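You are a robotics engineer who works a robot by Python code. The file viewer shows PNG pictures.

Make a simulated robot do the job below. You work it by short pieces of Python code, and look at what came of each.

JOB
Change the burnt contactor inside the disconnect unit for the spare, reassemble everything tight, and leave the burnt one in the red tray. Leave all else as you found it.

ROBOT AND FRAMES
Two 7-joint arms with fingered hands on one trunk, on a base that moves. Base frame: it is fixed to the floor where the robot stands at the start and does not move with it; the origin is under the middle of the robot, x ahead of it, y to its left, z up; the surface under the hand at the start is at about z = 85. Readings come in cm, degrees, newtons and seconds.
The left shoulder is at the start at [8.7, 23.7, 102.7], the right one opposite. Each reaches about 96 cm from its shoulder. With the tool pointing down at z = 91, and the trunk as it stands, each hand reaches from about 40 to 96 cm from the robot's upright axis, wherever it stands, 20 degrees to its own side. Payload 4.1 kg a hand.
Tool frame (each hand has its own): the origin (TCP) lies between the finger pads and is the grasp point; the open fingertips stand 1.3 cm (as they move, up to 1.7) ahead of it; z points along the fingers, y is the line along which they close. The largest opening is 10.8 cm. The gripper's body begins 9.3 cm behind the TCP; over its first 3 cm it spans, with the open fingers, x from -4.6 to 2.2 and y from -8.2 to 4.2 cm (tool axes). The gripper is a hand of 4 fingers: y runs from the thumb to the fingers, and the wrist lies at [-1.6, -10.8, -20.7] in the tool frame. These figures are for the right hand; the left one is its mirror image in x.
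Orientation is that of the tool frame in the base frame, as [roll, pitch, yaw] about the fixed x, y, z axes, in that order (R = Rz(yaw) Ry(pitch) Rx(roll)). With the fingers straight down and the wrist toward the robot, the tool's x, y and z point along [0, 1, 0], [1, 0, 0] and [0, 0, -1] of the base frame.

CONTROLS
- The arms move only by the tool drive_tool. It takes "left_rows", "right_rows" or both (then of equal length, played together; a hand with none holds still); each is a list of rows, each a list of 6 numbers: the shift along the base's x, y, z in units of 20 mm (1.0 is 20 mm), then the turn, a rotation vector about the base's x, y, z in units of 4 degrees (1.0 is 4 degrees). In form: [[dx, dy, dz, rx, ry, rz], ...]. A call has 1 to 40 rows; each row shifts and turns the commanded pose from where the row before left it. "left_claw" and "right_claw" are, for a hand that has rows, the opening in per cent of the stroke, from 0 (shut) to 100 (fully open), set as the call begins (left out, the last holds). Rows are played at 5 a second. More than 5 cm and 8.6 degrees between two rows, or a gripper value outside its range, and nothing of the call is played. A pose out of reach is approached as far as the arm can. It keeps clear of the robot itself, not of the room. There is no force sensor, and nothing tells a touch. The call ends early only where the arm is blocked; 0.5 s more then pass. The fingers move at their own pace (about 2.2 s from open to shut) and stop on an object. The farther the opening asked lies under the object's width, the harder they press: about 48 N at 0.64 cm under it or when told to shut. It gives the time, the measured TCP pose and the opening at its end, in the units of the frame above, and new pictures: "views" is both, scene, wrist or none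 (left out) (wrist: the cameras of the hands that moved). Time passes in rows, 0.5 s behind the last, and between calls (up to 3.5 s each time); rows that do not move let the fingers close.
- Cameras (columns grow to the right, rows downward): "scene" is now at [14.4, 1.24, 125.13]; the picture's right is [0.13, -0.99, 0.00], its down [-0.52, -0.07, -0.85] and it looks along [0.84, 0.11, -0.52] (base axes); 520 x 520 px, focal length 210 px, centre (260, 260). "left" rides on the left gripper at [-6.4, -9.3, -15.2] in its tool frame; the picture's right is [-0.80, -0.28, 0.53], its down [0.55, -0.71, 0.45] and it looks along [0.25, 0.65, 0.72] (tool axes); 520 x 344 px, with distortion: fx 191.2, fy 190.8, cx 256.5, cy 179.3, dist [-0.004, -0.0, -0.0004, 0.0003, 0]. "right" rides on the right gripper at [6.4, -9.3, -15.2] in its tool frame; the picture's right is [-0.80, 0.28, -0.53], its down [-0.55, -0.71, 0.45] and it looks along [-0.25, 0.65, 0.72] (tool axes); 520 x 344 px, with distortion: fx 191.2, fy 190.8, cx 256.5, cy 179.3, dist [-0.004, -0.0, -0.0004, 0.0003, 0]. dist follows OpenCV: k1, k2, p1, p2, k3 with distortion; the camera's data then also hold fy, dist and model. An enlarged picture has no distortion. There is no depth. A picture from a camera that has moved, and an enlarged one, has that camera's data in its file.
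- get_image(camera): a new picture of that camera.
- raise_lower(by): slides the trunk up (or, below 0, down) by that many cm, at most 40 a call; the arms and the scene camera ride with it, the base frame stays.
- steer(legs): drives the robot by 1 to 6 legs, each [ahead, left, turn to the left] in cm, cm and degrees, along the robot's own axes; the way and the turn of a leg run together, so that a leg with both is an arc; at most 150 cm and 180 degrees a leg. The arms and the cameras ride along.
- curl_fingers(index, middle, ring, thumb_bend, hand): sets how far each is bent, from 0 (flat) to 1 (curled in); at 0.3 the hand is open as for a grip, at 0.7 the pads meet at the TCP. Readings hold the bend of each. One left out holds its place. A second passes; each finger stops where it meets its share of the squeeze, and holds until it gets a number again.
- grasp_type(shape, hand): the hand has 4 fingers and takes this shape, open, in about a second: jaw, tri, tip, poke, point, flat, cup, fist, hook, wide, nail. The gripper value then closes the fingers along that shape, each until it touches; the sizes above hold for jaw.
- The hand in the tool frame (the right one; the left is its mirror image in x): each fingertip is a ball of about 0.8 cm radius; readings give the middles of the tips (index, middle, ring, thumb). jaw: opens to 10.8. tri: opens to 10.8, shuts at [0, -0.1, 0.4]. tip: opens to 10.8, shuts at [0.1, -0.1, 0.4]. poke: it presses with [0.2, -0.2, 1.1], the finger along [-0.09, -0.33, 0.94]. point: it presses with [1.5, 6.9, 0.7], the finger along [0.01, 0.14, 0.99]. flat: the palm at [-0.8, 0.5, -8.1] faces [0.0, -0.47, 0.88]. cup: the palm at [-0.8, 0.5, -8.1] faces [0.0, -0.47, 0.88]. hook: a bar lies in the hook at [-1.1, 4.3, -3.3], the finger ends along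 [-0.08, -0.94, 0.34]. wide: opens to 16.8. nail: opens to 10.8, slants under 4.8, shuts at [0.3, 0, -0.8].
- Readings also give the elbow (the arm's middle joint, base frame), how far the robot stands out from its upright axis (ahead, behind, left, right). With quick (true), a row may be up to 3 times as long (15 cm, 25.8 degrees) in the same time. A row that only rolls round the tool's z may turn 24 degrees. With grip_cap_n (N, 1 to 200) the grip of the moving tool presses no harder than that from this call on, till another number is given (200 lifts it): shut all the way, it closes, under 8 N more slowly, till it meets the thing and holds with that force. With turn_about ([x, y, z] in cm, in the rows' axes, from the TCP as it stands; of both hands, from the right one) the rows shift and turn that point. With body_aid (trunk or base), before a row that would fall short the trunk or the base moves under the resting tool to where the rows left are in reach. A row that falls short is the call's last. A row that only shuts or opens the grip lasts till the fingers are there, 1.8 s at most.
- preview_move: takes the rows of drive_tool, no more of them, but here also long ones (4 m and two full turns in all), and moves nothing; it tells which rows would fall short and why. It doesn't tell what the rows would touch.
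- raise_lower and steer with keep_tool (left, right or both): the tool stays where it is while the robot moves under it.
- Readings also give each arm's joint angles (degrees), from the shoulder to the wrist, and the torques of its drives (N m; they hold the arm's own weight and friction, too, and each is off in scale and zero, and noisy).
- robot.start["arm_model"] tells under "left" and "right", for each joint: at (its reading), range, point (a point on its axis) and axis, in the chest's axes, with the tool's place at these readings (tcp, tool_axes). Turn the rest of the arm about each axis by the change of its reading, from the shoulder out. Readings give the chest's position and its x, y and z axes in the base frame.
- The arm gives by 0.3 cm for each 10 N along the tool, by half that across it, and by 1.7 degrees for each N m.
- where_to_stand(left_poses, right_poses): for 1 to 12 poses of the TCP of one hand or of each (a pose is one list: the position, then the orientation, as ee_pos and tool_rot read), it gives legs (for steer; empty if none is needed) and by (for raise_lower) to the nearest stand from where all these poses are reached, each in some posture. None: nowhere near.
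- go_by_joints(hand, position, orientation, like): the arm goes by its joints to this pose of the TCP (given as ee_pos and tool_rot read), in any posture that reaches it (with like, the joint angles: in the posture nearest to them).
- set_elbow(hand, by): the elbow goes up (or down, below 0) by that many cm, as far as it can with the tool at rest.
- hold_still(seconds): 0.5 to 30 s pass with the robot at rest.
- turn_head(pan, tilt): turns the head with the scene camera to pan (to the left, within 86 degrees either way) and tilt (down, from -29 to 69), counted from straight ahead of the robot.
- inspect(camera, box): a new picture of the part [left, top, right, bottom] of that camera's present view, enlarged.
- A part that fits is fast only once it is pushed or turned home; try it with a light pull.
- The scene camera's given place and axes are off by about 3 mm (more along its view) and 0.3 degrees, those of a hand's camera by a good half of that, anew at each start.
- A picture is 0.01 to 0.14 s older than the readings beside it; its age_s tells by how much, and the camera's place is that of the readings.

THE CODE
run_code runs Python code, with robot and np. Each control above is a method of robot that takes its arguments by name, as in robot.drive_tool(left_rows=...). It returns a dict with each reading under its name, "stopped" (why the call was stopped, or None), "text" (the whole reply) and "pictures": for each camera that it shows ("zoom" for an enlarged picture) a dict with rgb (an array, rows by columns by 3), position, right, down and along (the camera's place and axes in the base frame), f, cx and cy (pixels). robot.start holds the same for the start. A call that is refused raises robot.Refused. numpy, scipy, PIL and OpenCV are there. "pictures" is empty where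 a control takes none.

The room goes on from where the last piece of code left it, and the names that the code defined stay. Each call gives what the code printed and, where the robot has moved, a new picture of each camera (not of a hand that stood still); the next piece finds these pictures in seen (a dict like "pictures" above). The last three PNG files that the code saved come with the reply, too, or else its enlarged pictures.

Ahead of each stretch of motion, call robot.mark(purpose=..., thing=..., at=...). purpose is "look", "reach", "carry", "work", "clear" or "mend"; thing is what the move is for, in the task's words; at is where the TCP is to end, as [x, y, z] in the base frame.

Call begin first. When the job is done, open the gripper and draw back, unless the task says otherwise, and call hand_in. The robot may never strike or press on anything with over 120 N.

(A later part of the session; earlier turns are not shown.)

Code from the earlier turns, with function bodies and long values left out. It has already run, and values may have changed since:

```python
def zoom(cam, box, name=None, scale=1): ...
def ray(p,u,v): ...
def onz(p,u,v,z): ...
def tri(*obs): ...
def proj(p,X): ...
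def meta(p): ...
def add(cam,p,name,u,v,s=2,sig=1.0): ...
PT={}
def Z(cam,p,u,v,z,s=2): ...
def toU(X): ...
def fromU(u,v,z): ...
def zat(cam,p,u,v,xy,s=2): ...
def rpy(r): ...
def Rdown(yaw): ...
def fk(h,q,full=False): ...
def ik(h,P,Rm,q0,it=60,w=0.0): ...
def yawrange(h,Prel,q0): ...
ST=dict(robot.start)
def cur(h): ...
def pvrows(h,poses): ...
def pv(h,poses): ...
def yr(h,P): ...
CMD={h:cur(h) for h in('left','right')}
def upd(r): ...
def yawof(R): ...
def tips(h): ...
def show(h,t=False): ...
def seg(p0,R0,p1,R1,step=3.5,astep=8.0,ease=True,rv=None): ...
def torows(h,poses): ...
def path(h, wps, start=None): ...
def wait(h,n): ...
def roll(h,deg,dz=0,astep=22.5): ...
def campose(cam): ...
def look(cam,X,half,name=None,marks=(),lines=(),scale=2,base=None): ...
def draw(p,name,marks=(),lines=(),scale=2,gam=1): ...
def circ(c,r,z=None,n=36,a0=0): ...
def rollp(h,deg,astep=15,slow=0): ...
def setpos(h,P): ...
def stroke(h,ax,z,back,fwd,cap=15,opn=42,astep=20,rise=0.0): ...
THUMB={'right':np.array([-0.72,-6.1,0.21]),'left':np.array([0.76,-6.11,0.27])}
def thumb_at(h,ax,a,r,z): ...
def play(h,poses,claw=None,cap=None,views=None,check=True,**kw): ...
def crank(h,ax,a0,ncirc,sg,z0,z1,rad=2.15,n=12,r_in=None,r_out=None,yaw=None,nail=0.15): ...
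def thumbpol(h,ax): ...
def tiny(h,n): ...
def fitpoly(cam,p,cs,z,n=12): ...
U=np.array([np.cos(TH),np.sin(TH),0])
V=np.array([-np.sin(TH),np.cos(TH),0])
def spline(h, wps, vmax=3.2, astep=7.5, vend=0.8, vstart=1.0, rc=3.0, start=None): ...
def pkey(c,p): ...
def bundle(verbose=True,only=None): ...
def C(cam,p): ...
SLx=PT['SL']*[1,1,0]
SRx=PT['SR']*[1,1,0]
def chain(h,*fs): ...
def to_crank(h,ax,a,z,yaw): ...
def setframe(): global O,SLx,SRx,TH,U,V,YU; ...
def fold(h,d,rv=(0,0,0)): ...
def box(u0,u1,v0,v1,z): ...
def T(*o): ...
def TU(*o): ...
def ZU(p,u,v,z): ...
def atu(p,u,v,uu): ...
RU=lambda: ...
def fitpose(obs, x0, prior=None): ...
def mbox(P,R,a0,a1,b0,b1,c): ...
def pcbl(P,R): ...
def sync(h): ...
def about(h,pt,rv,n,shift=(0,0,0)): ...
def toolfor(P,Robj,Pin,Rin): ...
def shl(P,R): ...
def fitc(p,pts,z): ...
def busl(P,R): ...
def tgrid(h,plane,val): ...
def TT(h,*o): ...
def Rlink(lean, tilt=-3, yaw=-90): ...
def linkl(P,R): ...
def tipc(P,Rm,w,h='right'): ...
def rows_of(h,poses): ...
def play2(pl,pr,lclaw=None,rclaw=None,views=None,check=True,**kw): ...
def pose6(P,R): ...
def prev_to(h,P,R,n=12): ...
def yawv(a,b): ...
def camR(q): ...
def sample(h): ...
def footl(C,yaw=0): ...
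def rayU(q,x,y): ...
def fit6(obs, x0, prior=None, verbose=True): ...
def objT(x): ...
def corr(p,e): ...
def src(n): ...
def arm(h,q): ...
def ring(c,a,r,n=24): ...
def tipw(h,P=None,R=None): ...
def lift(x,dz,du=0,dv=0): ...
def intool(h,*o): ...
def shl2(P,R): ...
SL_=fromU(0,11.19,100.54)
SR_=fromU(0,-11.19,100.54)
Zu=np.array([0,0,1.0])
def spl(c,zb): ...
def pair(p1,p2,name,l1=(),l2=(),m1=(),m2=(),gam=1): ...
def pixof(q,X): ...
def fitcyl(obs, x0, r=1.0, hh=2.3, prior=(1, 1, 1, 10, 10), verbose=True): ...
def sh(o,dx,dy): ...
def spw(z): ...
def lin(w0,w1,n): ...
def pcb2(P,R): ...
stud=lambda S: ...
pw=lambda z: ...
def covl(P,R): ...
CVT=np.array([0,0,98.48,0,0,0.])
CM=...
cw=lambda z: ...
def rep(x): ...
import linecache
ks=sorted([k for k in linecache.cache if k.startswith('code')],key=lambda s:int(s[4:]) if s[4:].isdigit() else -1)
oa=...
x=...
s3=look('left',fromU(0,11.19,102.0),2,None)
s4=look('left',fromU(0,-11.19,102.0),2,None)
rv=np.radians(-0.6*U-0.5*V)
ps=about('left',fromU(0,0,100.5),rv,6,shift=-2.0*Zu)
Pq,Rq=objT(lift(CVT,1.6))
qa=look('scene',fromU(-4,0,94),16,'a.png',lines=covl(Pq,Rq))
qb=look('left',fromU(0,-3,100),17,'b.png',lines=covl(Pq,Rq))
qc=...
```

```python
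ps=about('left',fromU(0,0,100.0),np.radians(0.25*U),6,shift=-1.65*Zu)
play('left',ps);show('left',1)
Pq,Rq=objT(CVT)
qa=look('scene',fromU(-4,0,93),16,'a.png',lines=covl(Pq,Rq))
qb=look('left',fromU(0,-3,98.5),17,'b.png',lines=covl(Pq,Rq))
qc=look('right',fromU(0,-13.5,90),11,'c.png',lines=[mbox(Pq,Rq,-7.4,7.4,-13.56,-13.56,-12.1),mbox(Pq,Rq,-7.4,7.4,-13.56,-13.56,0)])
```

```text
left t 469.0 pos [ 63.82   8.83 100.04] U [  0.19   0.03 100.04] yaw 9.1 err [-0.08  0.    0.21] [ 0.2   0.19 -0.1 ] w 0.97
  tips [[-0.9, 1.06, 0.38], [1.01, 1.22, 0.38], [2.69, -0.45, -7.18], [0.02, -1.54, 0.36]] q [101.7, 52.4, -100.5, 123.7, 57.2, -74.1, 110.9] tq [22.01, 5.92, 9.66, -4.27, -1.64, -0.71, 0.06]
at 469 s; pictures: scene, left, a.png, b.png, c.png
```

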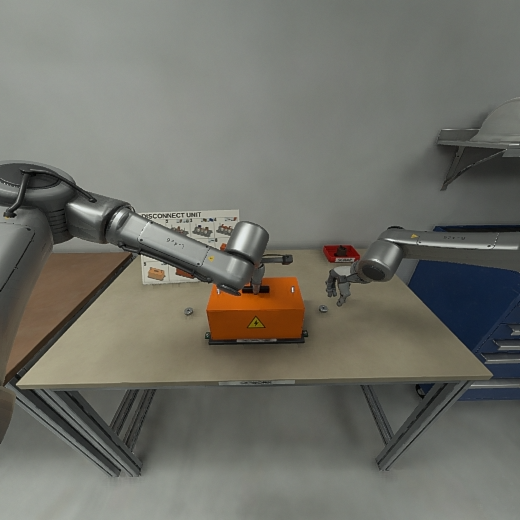

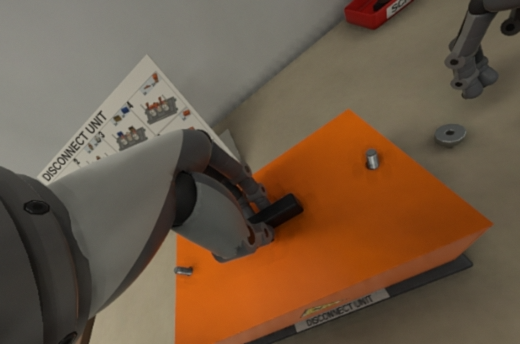

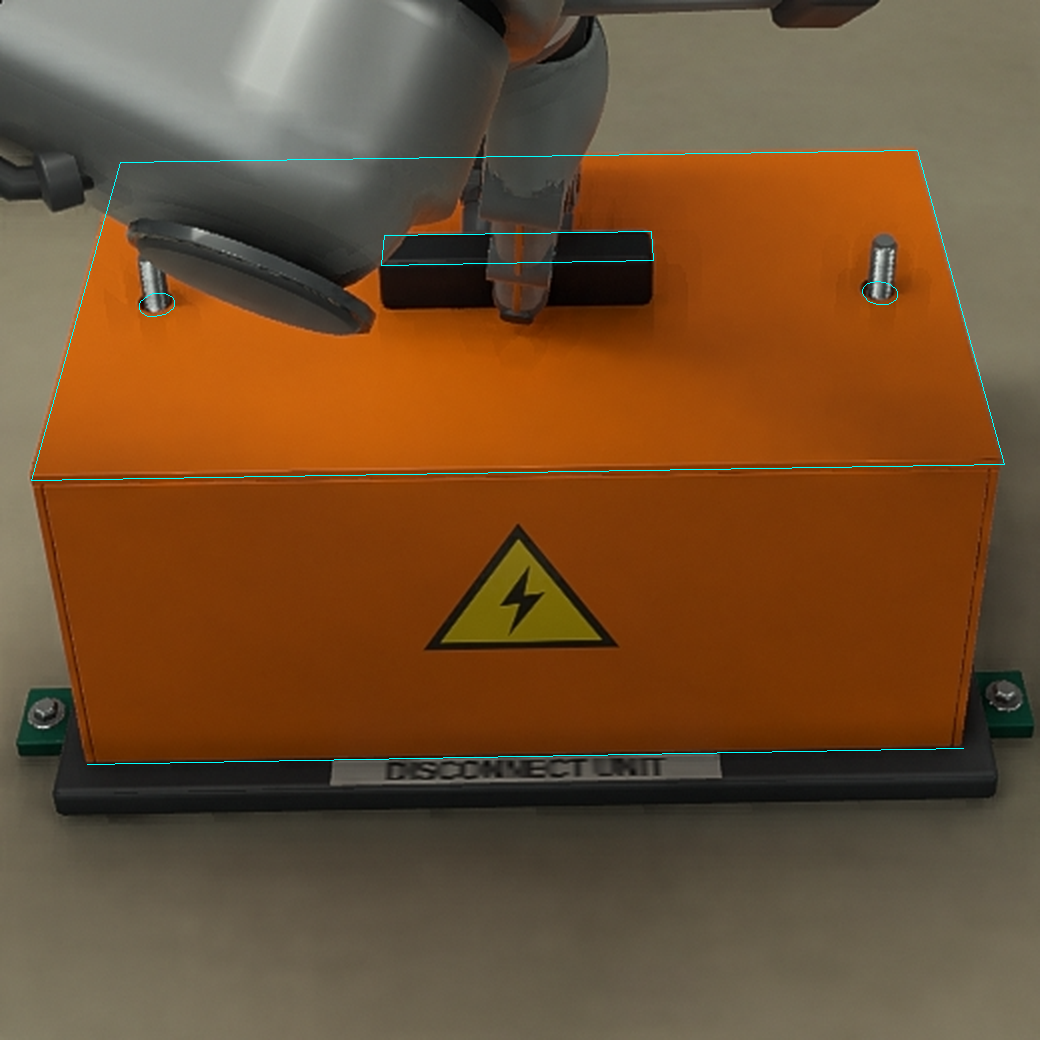

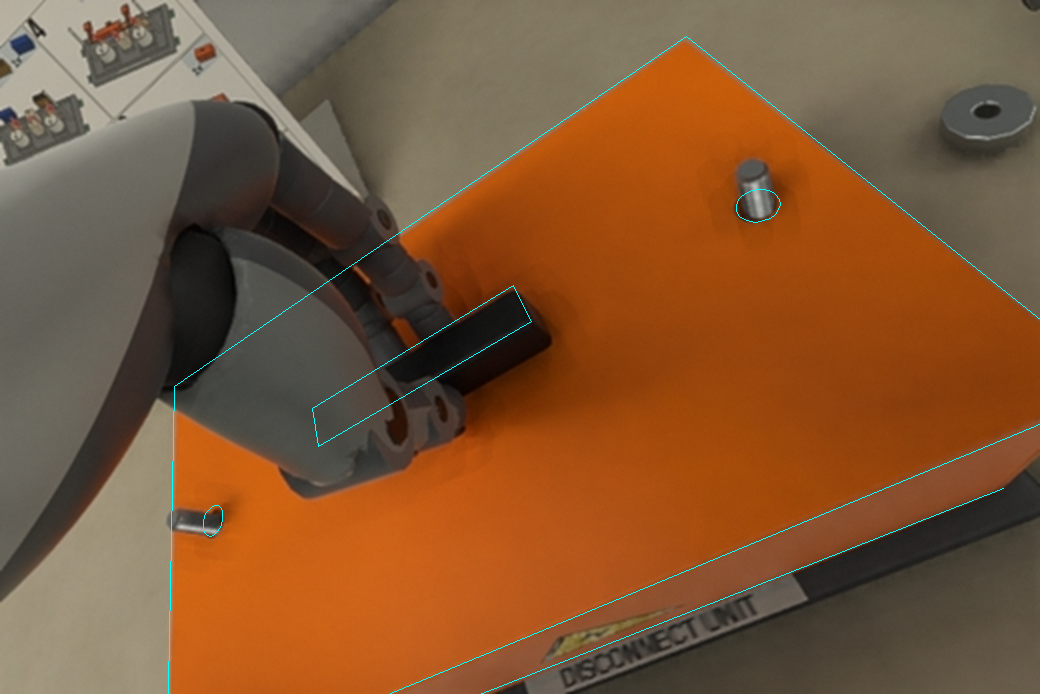

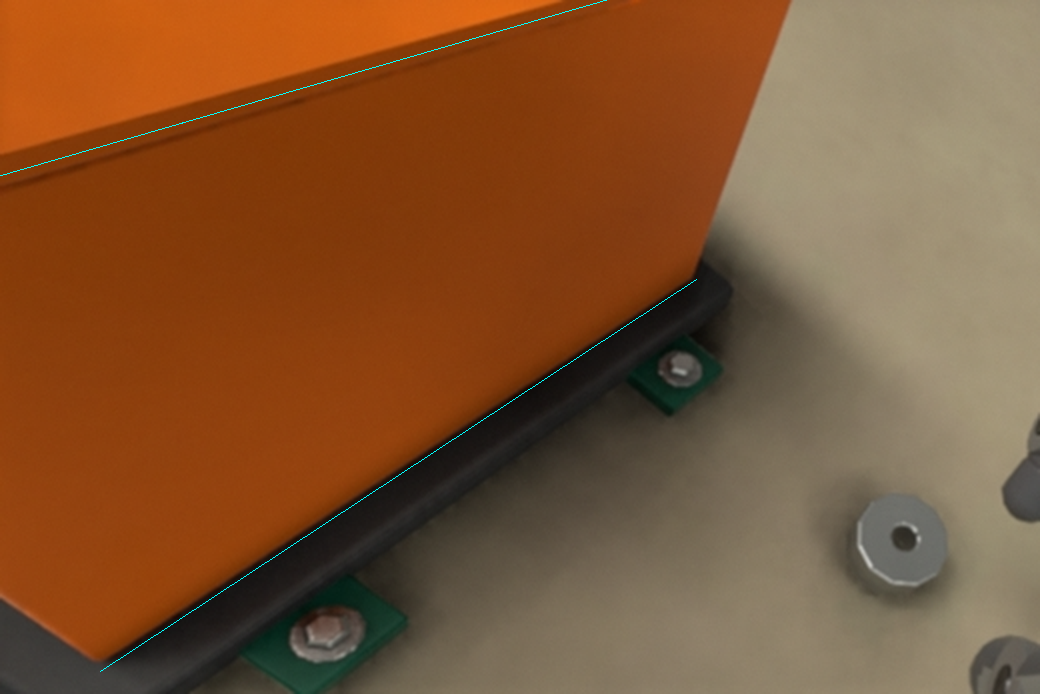

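```python
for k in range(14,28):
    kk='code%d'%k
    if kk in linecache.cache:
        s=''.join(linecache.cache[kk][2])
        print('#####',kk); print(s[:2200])
print([k for k in ks][:30])
for n in ['fitpoly','thumbpol','spline','path','seg','play2','circ','Rdown','pv','fitcyl','_play','torows','rows_of','chain','tipw','draw','pair','rayU']:
    try: src(n)
    except Exception as e: print(n,'??')
print(THUMB)
```

```text
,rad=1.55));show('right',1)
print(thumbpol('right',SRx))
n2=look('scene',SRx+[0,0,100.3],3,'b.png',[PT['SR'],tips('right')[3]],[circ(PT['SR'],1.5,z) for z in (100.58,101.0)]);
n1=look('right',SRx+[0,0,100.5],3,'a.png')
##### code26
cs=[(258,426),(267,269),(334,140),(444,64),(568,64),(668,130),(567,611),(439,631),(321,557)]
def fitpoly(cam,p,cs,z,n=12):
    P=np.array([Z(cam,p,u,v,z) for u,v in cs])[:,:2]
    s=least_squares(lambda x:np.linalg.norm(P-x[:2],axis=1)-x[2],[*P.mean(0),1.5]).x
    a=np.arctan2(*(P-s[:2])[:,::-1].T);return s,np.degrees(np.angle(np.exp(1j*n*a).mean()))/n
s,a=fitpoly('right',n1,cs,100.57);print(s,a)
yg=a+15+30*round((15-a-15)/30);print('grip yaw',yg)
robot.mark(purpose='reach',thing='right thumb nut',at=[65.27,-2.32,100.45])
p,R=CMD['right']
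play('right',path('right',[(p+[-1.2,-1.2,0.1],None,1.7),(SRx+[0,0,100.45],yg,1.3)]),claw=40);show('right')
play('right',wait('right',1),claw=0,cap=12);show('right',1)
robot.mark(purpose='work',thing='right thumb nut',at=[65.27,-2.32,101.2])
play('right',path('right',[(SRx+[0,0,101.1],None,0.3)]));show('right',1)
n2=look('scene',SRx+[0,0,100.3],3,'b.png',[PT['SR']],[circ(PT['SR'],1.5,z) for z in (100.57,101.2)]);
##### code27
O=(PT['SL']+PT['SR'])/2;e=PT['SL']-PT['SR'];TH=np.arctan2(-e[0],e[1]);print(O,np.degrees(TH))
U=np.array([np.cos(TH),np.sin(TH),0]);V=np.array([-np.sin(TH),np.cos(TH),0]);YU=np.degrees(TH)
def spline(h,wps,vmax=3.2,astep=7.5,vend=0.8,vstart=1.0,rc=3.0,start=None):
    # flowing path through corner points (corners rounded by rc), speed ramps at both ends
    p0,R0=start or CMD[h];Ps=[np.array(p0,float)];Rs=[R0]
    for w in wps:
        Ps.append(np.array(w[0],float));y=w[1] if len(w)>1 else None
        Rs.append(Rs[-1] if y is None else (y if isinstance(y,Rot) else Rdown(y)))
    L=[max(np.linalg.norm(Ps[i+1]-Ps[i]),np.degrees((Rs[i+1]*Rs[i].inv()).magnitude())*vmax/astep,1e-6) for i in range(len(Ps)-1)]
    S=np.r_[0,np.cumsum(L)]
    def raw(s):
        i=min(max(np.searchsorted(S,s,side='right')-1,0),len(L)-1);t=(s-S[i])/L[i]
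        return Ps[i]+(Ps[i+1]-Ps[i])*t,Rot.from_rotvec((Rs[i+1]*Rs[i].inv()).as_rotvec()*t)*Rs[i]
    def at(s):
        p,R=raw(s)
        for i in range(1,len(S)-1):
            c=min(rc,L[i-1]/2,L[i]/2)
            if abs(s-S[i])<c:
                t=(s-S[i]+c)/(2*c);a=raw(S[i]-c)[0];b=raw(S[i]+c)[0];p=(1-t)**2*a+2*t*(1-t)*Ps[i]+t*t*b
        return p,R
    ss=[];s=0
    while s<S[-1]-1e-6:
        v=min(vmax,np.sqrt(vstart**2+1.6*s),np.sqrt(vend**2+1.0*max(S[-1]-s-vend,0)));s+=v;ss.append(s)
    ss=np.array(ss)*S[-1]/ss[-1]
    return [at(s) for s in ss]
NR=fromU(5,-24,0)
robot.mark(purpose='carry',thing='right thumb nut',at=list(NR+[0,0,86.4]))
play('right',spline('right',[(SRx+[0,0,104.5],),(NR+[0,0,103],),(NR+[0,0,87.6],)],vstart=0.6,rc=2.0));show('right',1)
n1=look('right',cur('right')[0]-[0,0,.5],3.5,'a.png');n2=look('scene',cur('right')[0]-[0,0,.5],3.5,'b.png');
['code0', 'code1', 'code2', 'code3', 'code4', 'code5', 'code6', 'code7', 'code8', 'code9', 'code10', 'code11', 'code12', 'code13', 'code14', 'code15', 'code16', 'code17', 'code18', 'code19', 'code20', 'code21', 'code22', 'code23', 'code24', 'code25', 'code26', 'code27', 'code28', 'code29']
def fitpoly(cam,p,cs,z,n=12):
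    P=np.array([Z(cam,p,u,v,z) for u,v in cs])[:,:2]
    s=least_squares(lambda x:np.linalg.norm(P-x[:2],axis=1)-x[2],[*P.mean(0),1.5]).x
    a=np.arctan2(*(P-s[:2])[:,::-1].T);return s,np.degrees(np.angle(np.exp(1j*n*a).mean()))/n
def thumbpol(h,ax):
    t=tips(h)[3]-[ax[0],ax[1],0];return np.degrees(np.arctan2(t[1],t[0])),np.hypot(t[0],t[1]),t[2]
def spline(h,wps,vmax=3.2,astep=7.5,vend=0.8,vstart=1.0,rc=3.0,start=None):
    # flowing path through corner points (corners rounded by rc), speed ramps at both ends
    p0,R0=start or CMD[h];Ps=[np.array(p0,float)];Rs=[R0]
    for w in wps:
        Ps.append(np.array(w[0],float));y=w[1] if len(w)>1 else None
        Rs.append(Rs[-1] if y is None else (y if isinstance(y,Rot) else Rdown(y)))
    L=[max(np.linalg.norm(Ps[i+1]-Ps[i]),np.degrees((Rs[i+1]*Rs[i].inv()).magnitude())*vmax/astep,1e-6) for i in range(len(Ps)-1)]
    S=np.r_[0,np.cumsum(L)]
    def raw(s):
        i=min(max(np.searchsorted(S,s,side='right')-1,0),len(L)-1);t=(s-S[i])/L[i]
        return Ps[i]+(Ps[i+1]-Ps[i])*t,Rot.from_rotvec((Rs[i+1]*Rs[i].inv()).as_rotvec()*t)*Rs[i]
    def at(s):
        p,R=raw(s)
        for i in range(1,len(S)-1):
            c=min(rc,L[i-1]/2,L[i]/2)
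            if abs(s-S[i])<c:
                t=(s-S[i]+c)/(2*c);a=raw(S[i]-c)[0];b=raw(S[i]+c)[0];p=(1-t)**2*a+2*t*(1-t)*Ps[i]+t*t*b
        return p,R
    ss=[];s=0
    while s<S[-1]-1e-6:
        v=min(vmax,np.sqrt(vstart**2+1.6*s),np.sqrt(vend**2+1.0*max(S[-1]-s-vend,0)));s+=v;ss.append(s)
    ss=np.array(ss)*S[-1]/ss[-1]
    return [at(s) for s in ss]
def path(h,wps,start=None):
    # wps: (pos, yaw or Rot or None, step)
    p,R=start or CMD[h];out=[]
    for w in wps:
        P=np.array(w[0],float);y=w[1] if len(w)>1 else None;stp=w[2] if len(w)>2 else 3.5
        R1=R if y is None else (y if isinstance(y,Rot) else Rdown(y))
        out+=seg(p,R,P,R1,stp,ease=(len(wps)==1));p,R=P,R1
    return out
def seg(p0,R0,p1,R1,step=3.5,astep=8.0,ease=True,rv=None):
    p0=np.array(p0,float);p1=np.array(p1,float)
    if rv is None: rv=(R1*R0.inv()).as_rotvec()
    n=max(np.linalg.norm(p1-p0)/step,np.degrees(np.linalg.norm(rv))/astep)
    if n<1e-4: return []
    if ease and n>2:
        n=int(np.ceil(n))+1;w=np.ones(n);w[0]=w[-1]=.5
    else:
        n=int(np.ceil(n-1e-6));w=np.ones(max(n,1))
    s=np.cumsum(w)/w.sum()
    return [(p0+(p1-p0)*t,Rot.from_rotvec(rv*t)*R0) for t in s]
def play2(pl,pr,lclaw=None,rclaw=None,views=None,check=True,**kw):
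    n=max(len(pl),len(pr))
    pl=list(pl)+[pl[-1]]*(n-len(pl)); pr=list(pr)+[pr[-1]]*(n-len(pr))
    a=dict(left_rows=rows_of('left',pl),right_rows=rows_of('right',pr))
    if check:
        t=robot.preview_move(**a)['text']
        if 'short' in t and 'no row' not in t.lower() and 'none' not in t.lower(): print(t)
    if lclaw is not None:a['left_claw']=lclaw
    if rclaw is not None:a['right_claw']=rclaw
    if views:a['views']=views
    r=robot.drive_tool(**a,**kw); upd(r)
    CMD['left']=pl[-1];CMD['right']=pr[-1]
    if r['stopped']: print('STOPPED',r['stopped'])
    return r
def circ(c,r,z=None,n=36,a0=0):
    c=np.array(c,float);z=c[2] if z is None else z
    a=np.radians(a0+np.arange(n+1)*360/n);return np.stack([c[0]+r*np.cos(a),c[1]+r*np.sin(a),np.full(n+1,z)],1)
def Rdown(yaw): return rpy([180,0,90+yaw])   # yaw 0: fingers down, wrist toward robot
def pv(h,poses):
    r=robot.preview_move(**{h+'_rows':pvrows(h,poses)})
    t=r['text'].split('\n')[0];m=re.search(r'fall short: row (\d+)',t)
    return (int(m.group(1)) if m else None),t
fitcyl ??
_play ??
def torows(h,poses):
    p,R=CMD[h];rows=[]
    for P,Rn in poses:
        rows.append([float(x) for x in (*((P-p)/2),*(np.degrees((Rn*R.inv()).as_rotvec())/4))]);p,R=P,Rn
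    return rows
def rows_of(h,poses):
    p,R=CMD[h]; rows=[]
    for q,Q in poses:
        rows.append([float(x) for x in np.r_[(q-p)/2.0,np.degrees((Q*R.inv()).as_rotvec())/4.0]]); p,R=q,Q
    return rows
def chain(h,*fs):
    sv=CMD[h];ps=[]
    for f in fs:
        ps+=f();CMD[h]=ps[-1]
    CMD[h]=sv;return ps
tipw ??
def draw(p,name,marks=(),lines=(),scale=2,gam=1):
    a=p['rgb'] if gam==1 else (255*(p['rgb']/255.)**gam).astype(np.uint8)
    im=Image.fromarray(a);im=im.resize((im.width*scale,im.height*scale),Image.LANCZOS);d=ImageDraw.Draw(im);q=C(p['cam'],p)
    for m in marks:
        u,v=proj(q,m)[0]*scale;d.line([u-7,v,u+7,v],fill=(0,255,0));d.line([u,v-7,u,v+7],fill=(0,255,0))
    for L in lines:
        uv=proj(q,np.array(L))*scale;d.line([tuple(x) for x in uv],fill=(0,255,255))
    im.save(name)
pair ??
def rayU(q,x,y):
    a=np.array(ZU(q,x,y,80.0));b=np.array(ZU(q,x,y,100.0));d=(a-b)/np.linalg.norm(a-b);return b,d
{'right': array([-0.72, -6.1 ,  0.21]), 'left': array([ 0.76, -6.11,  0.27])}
at 469 s; pictures: none, as the robot has not moved
```

```python
import re
def findsrc(name):
    out=None
    for k in ks:
        L=linecache.cache[k][2]
        for i,l in enumerate(L):
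            if re.match(r'\s*(def\s+%s\(|%s\s*=)'%(name,name),l):
                j=i+1
                while j<len(L) and (L[j].startswith(' ') or L[j].strip()==''): j+=1
                out=(k,''.join(L[i:j]))
    return out
for n in ['fitcyl','_play','play','tipw','pair','tcorr','lin','objT','ZU','Z','sample','tips','pvrows','cur','upd']:
    print(n,findsrc(n))
```

```text
fitcyl ('code145', "def fitcyl(obs,x0,r=1.0,hh=2.3,prior=(1,1,1,10,10),verbose=True):\n    # x: bottom centre u,v,z, tilt rx, ry ; obs: (pic,x,y,kind) kind: 'ct' top centre,'t' top rim,'b' bottom rim,'s' side\n    rs=[(rayU(o[0],o[1],o[2]),o[3],(o[4] if len(o)>4 else r)) for o in obs];x0=np.array(x0,float)\n    def res(x):\n        a=Rot.from_rotvec(np.radians([x[3],x[4],0])).apply([0,0,1]);out=[]\n        for (b,d),k,rr in rs:\n            if k=='s':\n                n=np.cross(a,d);n/=np.linalg.norm(n);out.append((abs((b-x[:3])@n)-rr)/0.025);continue\n            c=x[:3]+a*(hh if k in('t','ct') else (0 if k=='b' else k))\n            if k=='ct':\n                e=c-b;out+=list((e-d*(e@d))/0.02);continue\n            e1=np.cross(a,[0,1,0]);e1/=np.linalg.norm(e1);e2=np.cross(a,e1)\n            th=np.linspace(0,2*np.pi,720)[:,None];P=c+rr*(np.cos(th)*e1+np.sin(th)*e2)-b\n            dist=np.linalg.norm(P-np.outer(P@d,d),axis=1).min()\n            hit=b+d*((c-b)@a)/(d@a);out.append(np.sign(np.linalg.norm(hit-c)-rr)*dist/0.025)\n        return np.r_[out,(x-x0)/np.array(prior)]\n    s=least_squares(res,x0,diff_step=None,x_scale=[1,1,1,20,20],jac='3-point',method='trf') if False else least_squares(lambda y:res(x0+y-1),np.ones(5),diff_step=0.01)\n    x=x0+s.x-1\n    if verbose: print('cyl',np.round(x,2),'sd',np.round(np.sqrt(np.diag(np.linalg.pinv(s.jac.T@s.jac))),2),'res',np.round(s.fun[:-5],1))\n    return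 x\n")
_play ('code21', '_play=play\n')
play ('code21', "def play(h,poses,claw=None,cap=None,views=None,check=True,**kw):\n    if check:\n        r=robot.preview_move(**{h+'_rows':torows(h,poses[:40])})\n        if 'short' in r['text']: raise RuntimeError('preview: '+r['text'])\n    return _play(h,poses,claw,cap,views,**kw)\n")
tipw ('code117', "def tipw(h,P=None,R=None):\n    if P is None: P,R=CMD[h]\n    return P+R.apply(np.array(ST[h+'_fingertips']))\n")
pair ('code143', "def pair(p1,p2,name,l1=(),l2=(),m1=(),m2=(),gam=1):\n    draw(p1,'t1.png',marks=m1,lines=l1,gam=gam);draw(p2,'t2.png',marks=m2,lines=l2,gam=gam)\n    im=np.vstack([np.array(Image.open(f))[:,:,:3] for f in('t1.png','t2.png')]);os.remove('t1.png');os.remove('t2.png');Image.fromarray(im).save(name)\n")
tcorr ('code107', 'tcorr=corr\n')
lin ('code147', 'def lin(w0,w1,n): \n    rv=(w1[1]*w0[1].inv()).as_rotvec()\n    return [(w0[0]+(w1[0]-w0[0])*(i+1)/n,Rot.from_rotvec(rv*(i+1)/n)*w0[1]) for i in range(n)]\n')
objT ('code106', 'def objT(x): return fromU(*x[:3]),RUz*Rot.from_rotvec(np.radians(x[3:]))\n')
ZU ('code43', "def ZU(p,u,v,z): return toU(Z(p['cam'],p,u,v,z))\n")
Z ('code9', 'def Z(cam,p,u,v,z,s=2): return onz(C(cam,p),u/s,v/s,z)\n')
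sample ('code102', "def sample(h):\n    q=robot.get_image(camera=h)['pictures'][h]\n    Rc_=Rot.from_matrix(camR(q)); pc=np.array(q['position'])\n    p=np.array(ST[h+'_ee_pos']);R=Rot.from_euler('xyz',ST[h+'_tool_rot'],degrees=True)\n    CAL[h].append((R.inv().apply(pc-p),R.inv()*Rc_))\n    off=np.mean([c[0] for c in CAL[h]],0); Ro=Rot.concatenate([c[1] for c in CAL[h]]).mean()\n    Rt=Rc_*Ro.inv(); pt=pc-Rt.apply(off)\n    print(h,'n',len(CAL[h]),'this',np.round(CAL[h][-1][0],2),'mean',np.round(off,2),'| true-CMD',np.round(pt-CMD[h][0],2),np.round(np.degrees((Rt*CMD[h][1].inv()).as_rotvec()),2))\n    return pt,Rt,q\n")
tips ('code13', "def tips(h):\n    p,R=cur(h);return p+R.apply(np.array(ST[h+'_fingertips']))\n")
pvrows ('code12', 'def pvrows(h,poses):\n    p,R=cur(h);rows=[]\n    for P,Rn in poses:\n        rows.append([*((np.array(P)-p)/2),*(np.degrees((Rn*R.inv()).as_rotvec())/4)]);p,R=np.array(P,float),Rn\n    return [[float(x) for x in r] for r in rows]\n')
cur ('code12', "def cur(h): return np.array(ST[h+'_ee_pos'],float), rpy(ST[h+'_tool_rot'])\n")
upd ('code13', "def upd(r):\n    ST.update({k:v for k,v in r.items() if k!='pictures'})\n    if r.get('stopped'): print('STOPPED:',r['stopped'])\n    if 'short' in r['text']: print([l for l in r['text'].split('\\n') if 'short' in l])\n    return r\n")
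at 469 s; pictures: none, as the robot has not moved
```

```python
NRp=PT['NR'].copy();NLp=PT['NL'].copy();print(NRp,toU(NRp),NLp,toU(NLp))
n1=look('right',NRp,2.6,'a.png',[NRp],[circ(NRp,1.5,NRp[2])])
n2=look('scene',NRp,3,None);n3=look('scene',NLp,3,None)
draw(n2,'b.png',[NRp],[circ(NRp,1.5,NRp[2]),circ(NRp,1.5,NRp[2]-1.1)])
draw(n3,'c.png',[NLp],[circ(NLp,1.5,NLp[2]),circ(NLp,1.5,NLp[2]-1.1)])
show('right',1)
```

```text
[ 71.79 -13.95  86.8 ] [  4.91 -23.64  86.8 ] [65.06 33.13 86.8 ] [ 4.8  23.92 86.8 ]
right t 469.0 pos [ 70.16 -16.74  92.89] U [  2.92 -26.18  92.89] yaw 17.6 err [-0.06 -0.19 -0.11] [-0.   -0.32 -0.39] w 3.04
  tips [[0.92, 2.23, 0.34], [-0.88, 2.28, 0.35], [-2.74, -0.84, -6.0], [-0.18, -2.3, 0.35]] q [90.6, 58.9, -95.0, 90.0, -103.6, 41.7, -137.4] tq [22.26, 5.57, 11.83, -0.37, 0.52, -0.4, -0.26]
at 469 s; pictures: a.png, b.png, c.png
```

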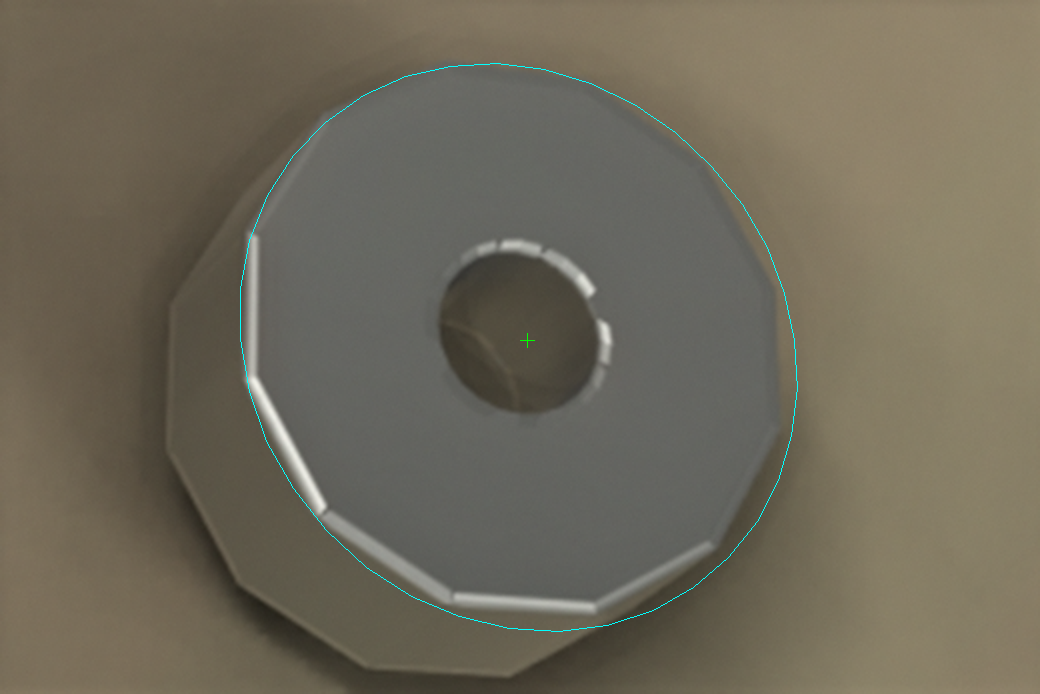

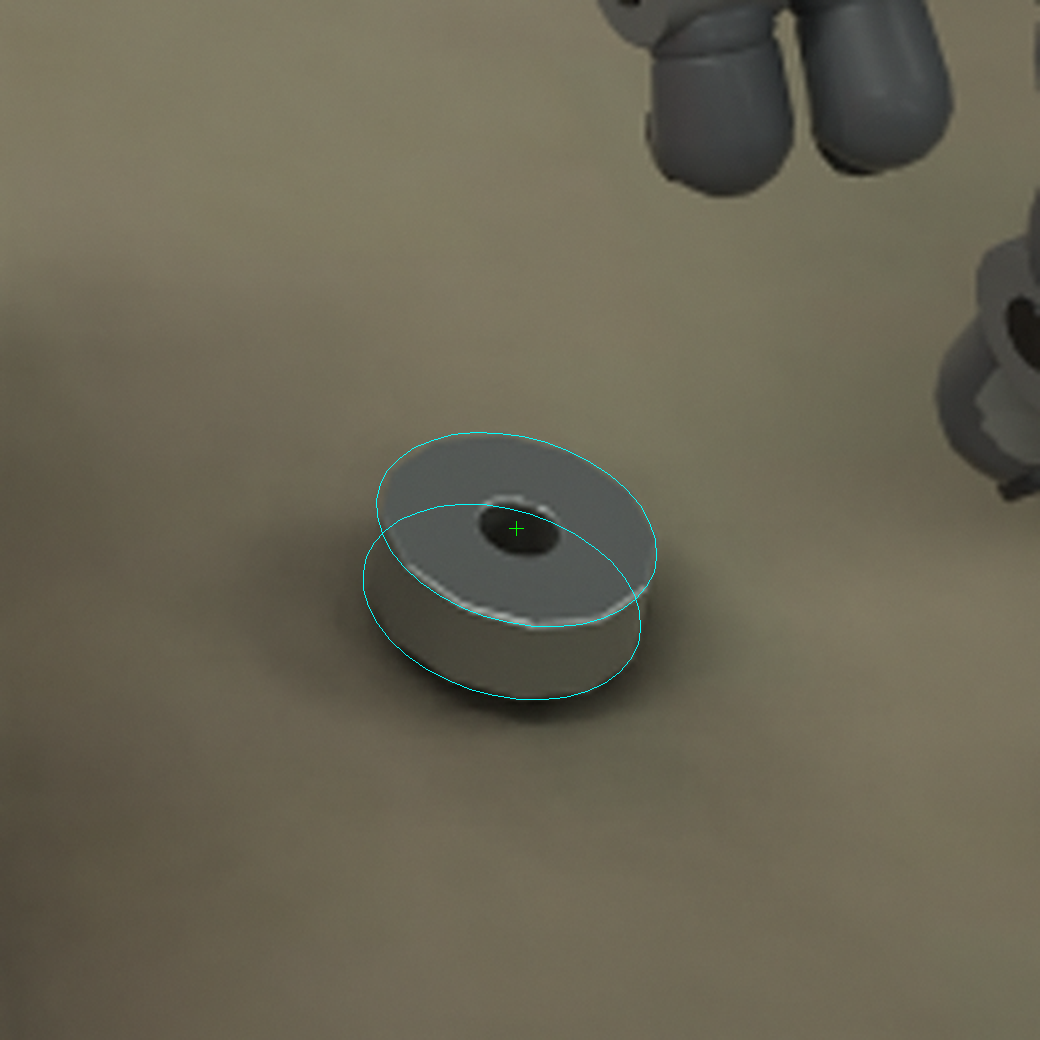

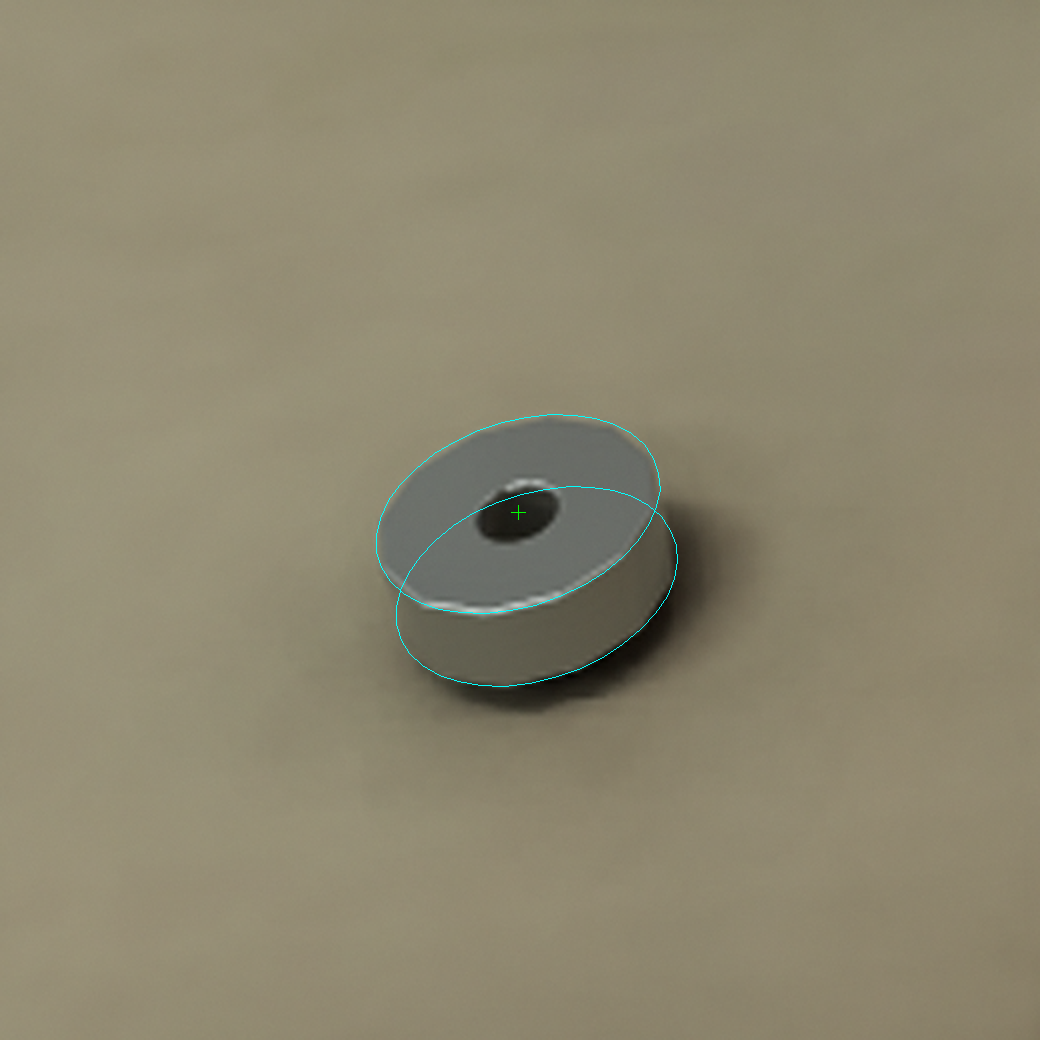

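```python
s,aR=fitpoly('right',n1,[(251,233),(249,378),(323,514),(452,601),(597,612),(714,546),(778,428),(774,286),(703,166),(326,116)],86.78);print(s,aR)
ygR=aR+15+30*round((25-aR-15)/30);print(ygR)
NRx=NRp*[1,1,0];NLx=NLp*[1,1,0]
print(pv('right',[(NRx+[0,0,89.5],Rdown(ygR)),(NRx+[0,0,86.6],Rdown(ygR)),(NRx+[0,0,103],Rdown(ygR)),(SRx+[0,0,103],Rdown(35)),(SRx+[0,0,100.4],Rdown(35)),(SRx+[0,0,100.4],Rdown(-60)),(SRx+[0,0,100.4],Rdown(-160))]))
print(pv('left',[(fromU(0,0,104),Rdown(9)),(NLx+[0,0,103],Rdown(9)),(NLx+[0,0,86.6],Rdown(9)),(NLx+[0,0,103],Rdown(30)),(SLx+[0,0,103],Rdown(85)),(SLx+[0,0,100.4],Rdown(85)),(SLx+[0,0,100.4],Rdown(0)),(SLx+[0,0,100.4],Rdown(-60)),(SLx+[0,0,100.4],Rdown(-120))]))
am=robot.start['arm_model']
for h in ('left','right'):
    print(h,[j['range'] for j in am[h]['joints']] if 'joints' in am[h] else am[h].keys())
print(ST['left_elbow'] if 'left_elbow' in ST else [k for k in ST if 'elbow' in k])
```

```text
[ 71.8  -13.9    1.46] -0.5915556577661739
14.408444342233826
(6, 'right hand would fall short: row 6, 7 (row 6: the arm would meet the other arm; short by 0.1 cm and 64.0 degrees; another posture of the arm reaches the last pose; with body_aid the robot looks for a place from which the rows are in reach)')
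(None, 'every row is in reach')
left dict_keys(['at', 'range', 'point', 'axis', 'slides', 'tcp', 'tool_axes'])
right dict_keys(['at', 'range', 'point', 'axis', 'slides', 'tcp', 'tool_axes'])
[42.47, 39.78, 130.88]
at 469 s; pictures: scene
```

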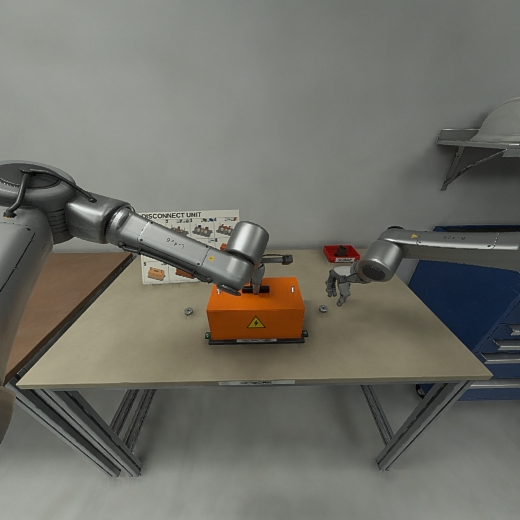

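```python
robot.mark(purpose='clear',thing='cover',at=list(map(float,fromU(0,0,104.5))))
play('left',wait('left',1),claw=41);show('left')
robot.mark(purpose='reach',thing='thumb nuts',at=list(map(float,NLx+[0,0,89.5])))
pl=spline('left',[(fromU(0.2,0,105),),(NLx+[0,0,103.5],12),(NLx+[0,0,89.5],)],rc=2.5,vstart=0.8)
pr=spline('right',[(NRx+[0,0,89.5],ygR)],vmax=1.5)
pr=wait('right',len(pl)-len(pr))+pr
play2(pl,pr,rclaw=41);show('left',1);show('right',1)
n1=look('left',NLp,2.8,'a.png',[NLp],[circ(NLp,1.5,NLp[2])])
n2=look('right',NRp,2.8,'b.png',[NRp],[circ(NRp,1.5,NRp[2])])
Pq,Rq=objT(CVT)
qa=look('scene',fromU(-4,0,93),16,'c.png',lines=covl(Pq,Rq))
```

```text
left t 470.6 pos [63.87  8.76 99.95] U [ 0.23 -0.05 99.95] yaw 9.1 err [-0.03 -0.07  0.12] [ 0.2   0.19 -0.1 ] w 4.45
left t 475.4 pos [65.11 33.2  89.52] U [ 4.86 23.98 89.52] yaw 11.7 err [0.05 0.07 0.02] [ 0.08  0.12 -0.3 ] w 4.48
  tips [[-1.0, 2.98, 0.41], [0.94, 2.97, 0.35], [2.67, -0.74, -6.03], [0.27, -3.16, 0.31]] q [84.1, 76.9, -107.3, 119.7, 39.7, -53.2, 97.4] tq [17.97, 5.99, 8.81, -0.83, -1.12, -0.1, 0.09]
right t 475.4 pos [ 71.86 -13.97  89.49] U [  4.98 -23.67  89.49] yaw 14.6 err [ 0.07 -0.02 -0.01] [-0.22  0.05  0.19] w 4.32
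  tips [[0.93, 2.97, 0.42], [-0.9, 2.99, 0.42], [-2.74, -0.84, -6.0], [-0.18, -2.99, 0.3]] q [89.1, 52.4, -95.3, 85.2, -107.8, 42.6, -130.7] tq [22.38, 5.53, 11.08, -0.58, 0.58, -0.48, -0.33]
at 475 s; pictures: scene, right, left, a.png, b.png, c.png
```

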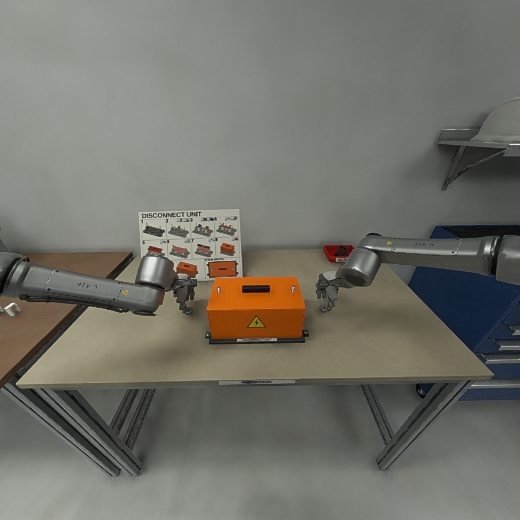

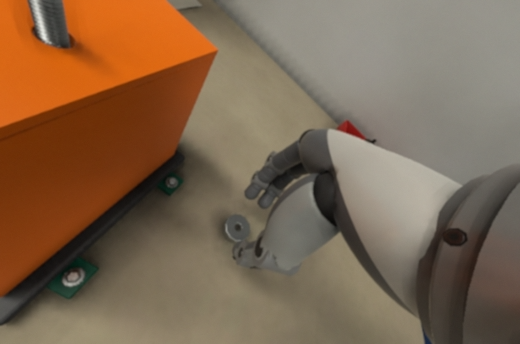

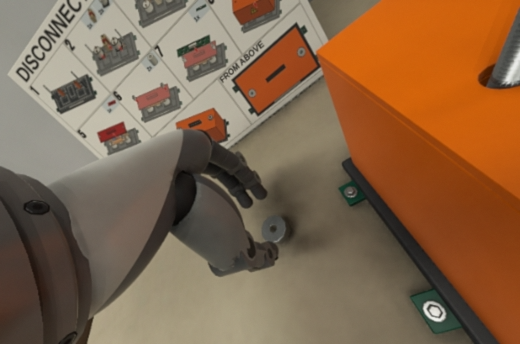

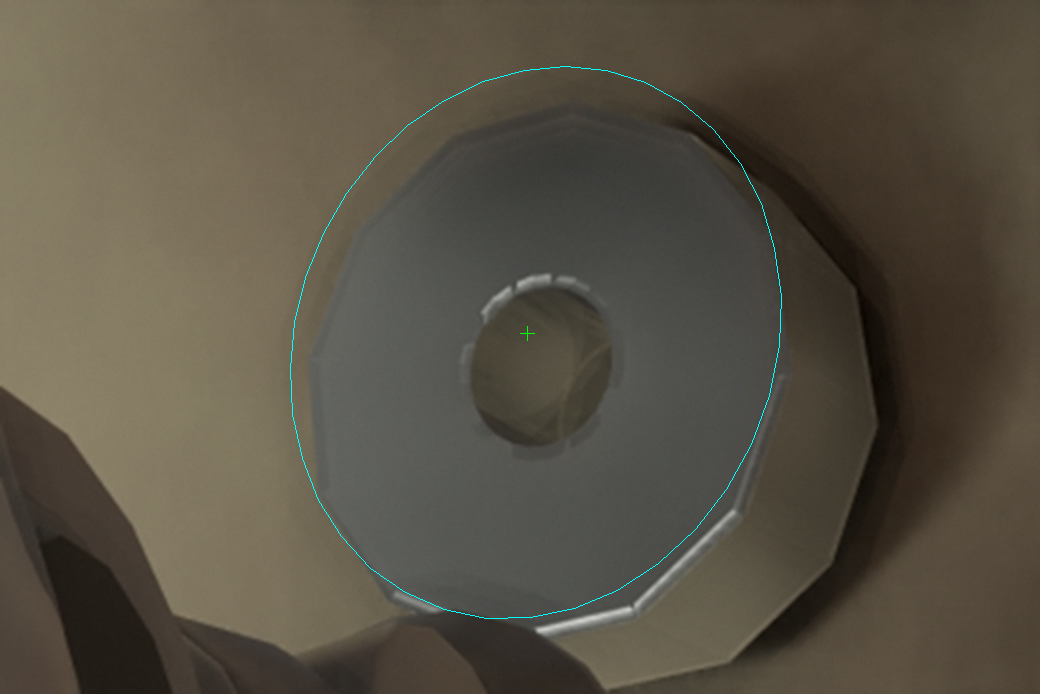

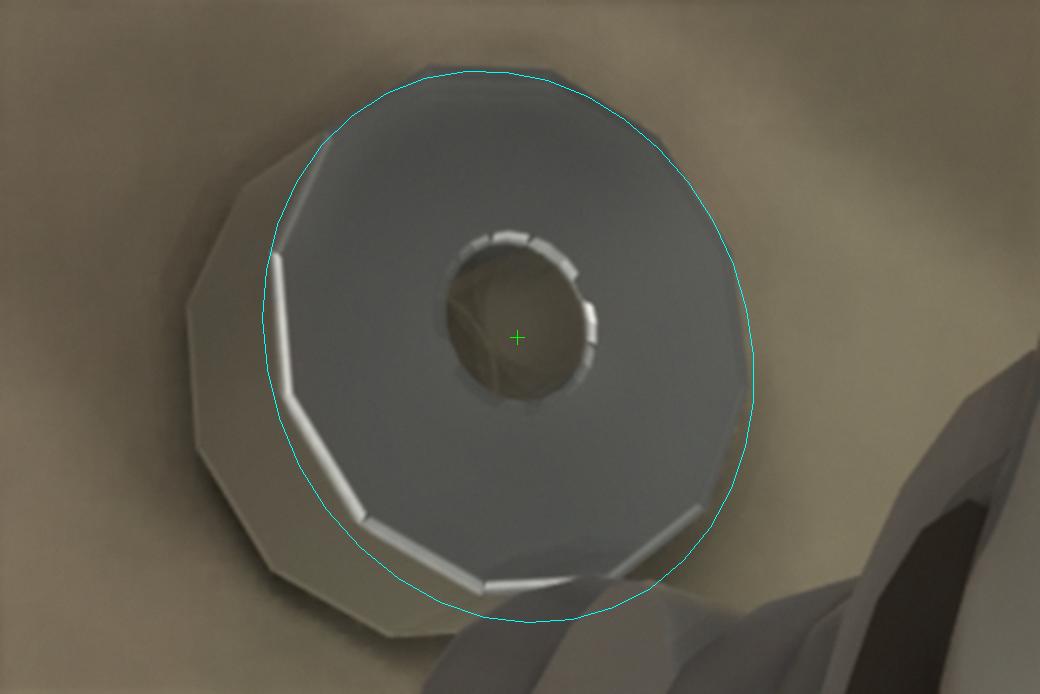

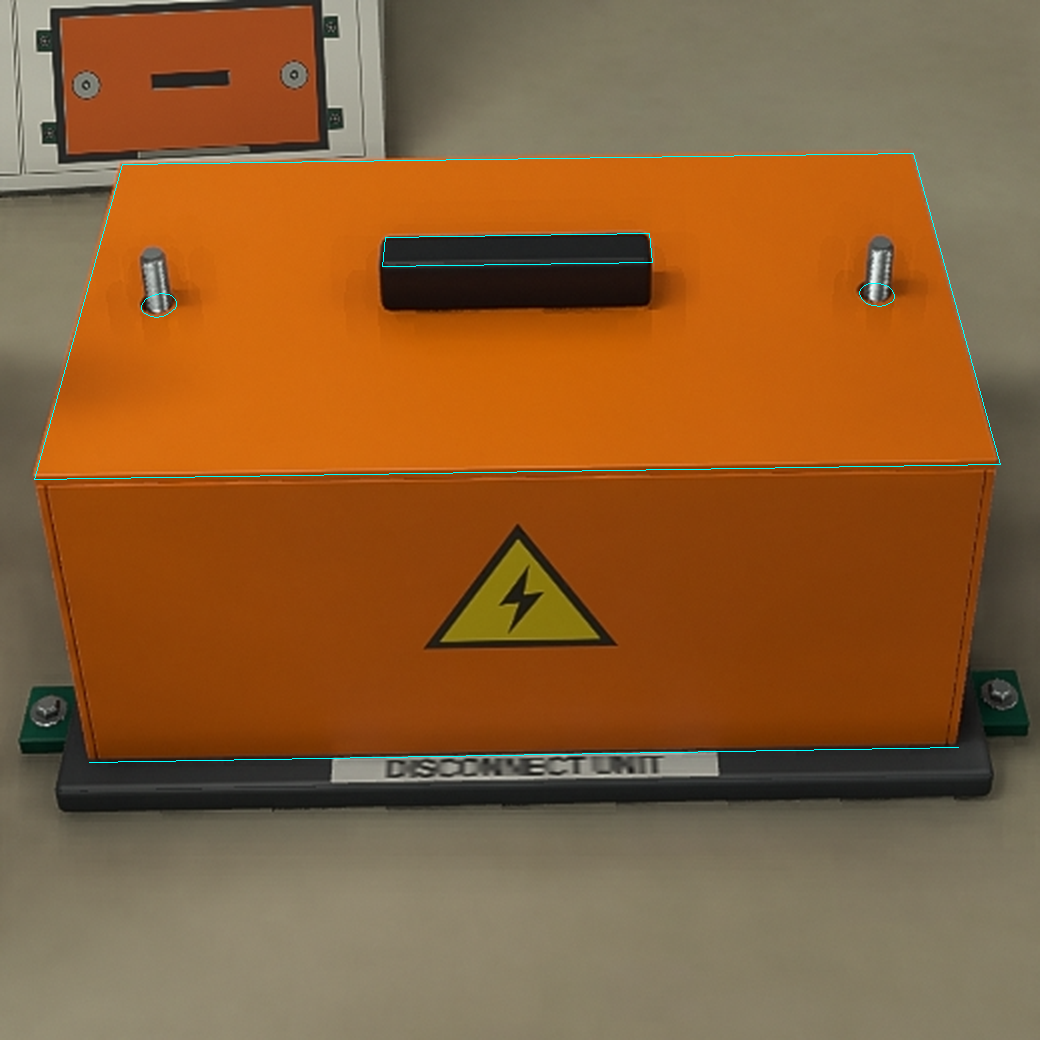

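```python
s,aL=fitpoly('left',n1,[(452,136),(572,103),(692,132),(790,375),(739,514),(636,614),(392,598),(311,358),(357,235)],86.78);print(s,aL)
ygL=aL+15+30*round((15-aL-15)/30);print(ygL)
gL=NLx+np.array([-0.07,0,86.58]);gR=NRx+np.array([0.0,0.03,86.58])
robot.mark(purpose='reach',thing='thumb nuts',at=list(map(float,gR)))
play2(seg(*CMD['left'],gL,Rdown(ygL),step=0.9,astep=4),seg(*CMD['right'],gR,Rdown(ygR),step=0.9))
show('left');show('right')
play2(wait('left',1),wait('right',1),0,0,grip_cap_n=15);show('left',1);show('right',1)
a=look('left',NLp,3.2,None);b=look('right',NRp,3.2,None)
pair(a,b,'a.png',[circ(NLp,1.5,NLp[2])],[circ(NRp,1.5,NRp[2])])
a=look('scene',NLp,3.5,'b.png',[],[circ(NLp,1.5,NLp[2])]);b=look('scene',NRp,3.5,'c.png',[],[circ(NRp,1.5,NRp[2])])
```

```text
[64.88 33.09  1.47] 11.344529506856757
26.34452950685676
left t 476.8 pos [64.89 33.16 86.55] U [ 4.64 23.97 86.55] yaw 26.1 err [-0.1   0.03 -0.03] [ 0.    0.22 -0.24] w 4.48
right t 476.8 pos [ 71.69 -13.91  86.65] U [  4.82 -23.59  86.65] yaw 14.7 err [-0.1   0.01  0.07] [-0.22  0.05  0.29] w 4.32
left t 478.7 pos [64.89 33.15 86.54] U [ 4.63 23.96 86.54] yaw 26.1 err [-0.1   0.02 -0.04] [ 0.    0.22 -0.24] w 1.98
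  tips [[-0.92, 1.5, 0.42], [1.01, 1.75, 0.46], [2.69, -0.78, -6.59], [0.1, -2.0, 0.29]] q [81.8, 72.1, -107.4, 118.8, 39.2, -63.5, 112.4] tq [18.91, 6.77, 8.97, -0.95, -1.3, -0.35, 0.02]
right t 478.7 pos [ 71.83 -13.99  86.69] U [  4.95 -23.69  86.69] yaw 14.6 err [ 0.04 -0.07  0.11] [-0.22  0.05  0.19] w 2.19
  tips [[0.83, 1.64, 0.36], [-1.02, 1.74, 0.39], [-2.76, -0.77, -6.61], [-0.15, -2.12, 0.32]] q [86.8, 51.0, -95.8, 84.4, -110.9, 41.0, -128.7] tq [24.24, 6.65, 10.41, -0.2, 0.69, -0.3, -0.31]
at 479 s; pictures: scene, right, left, a.png, b.png, c.png
```

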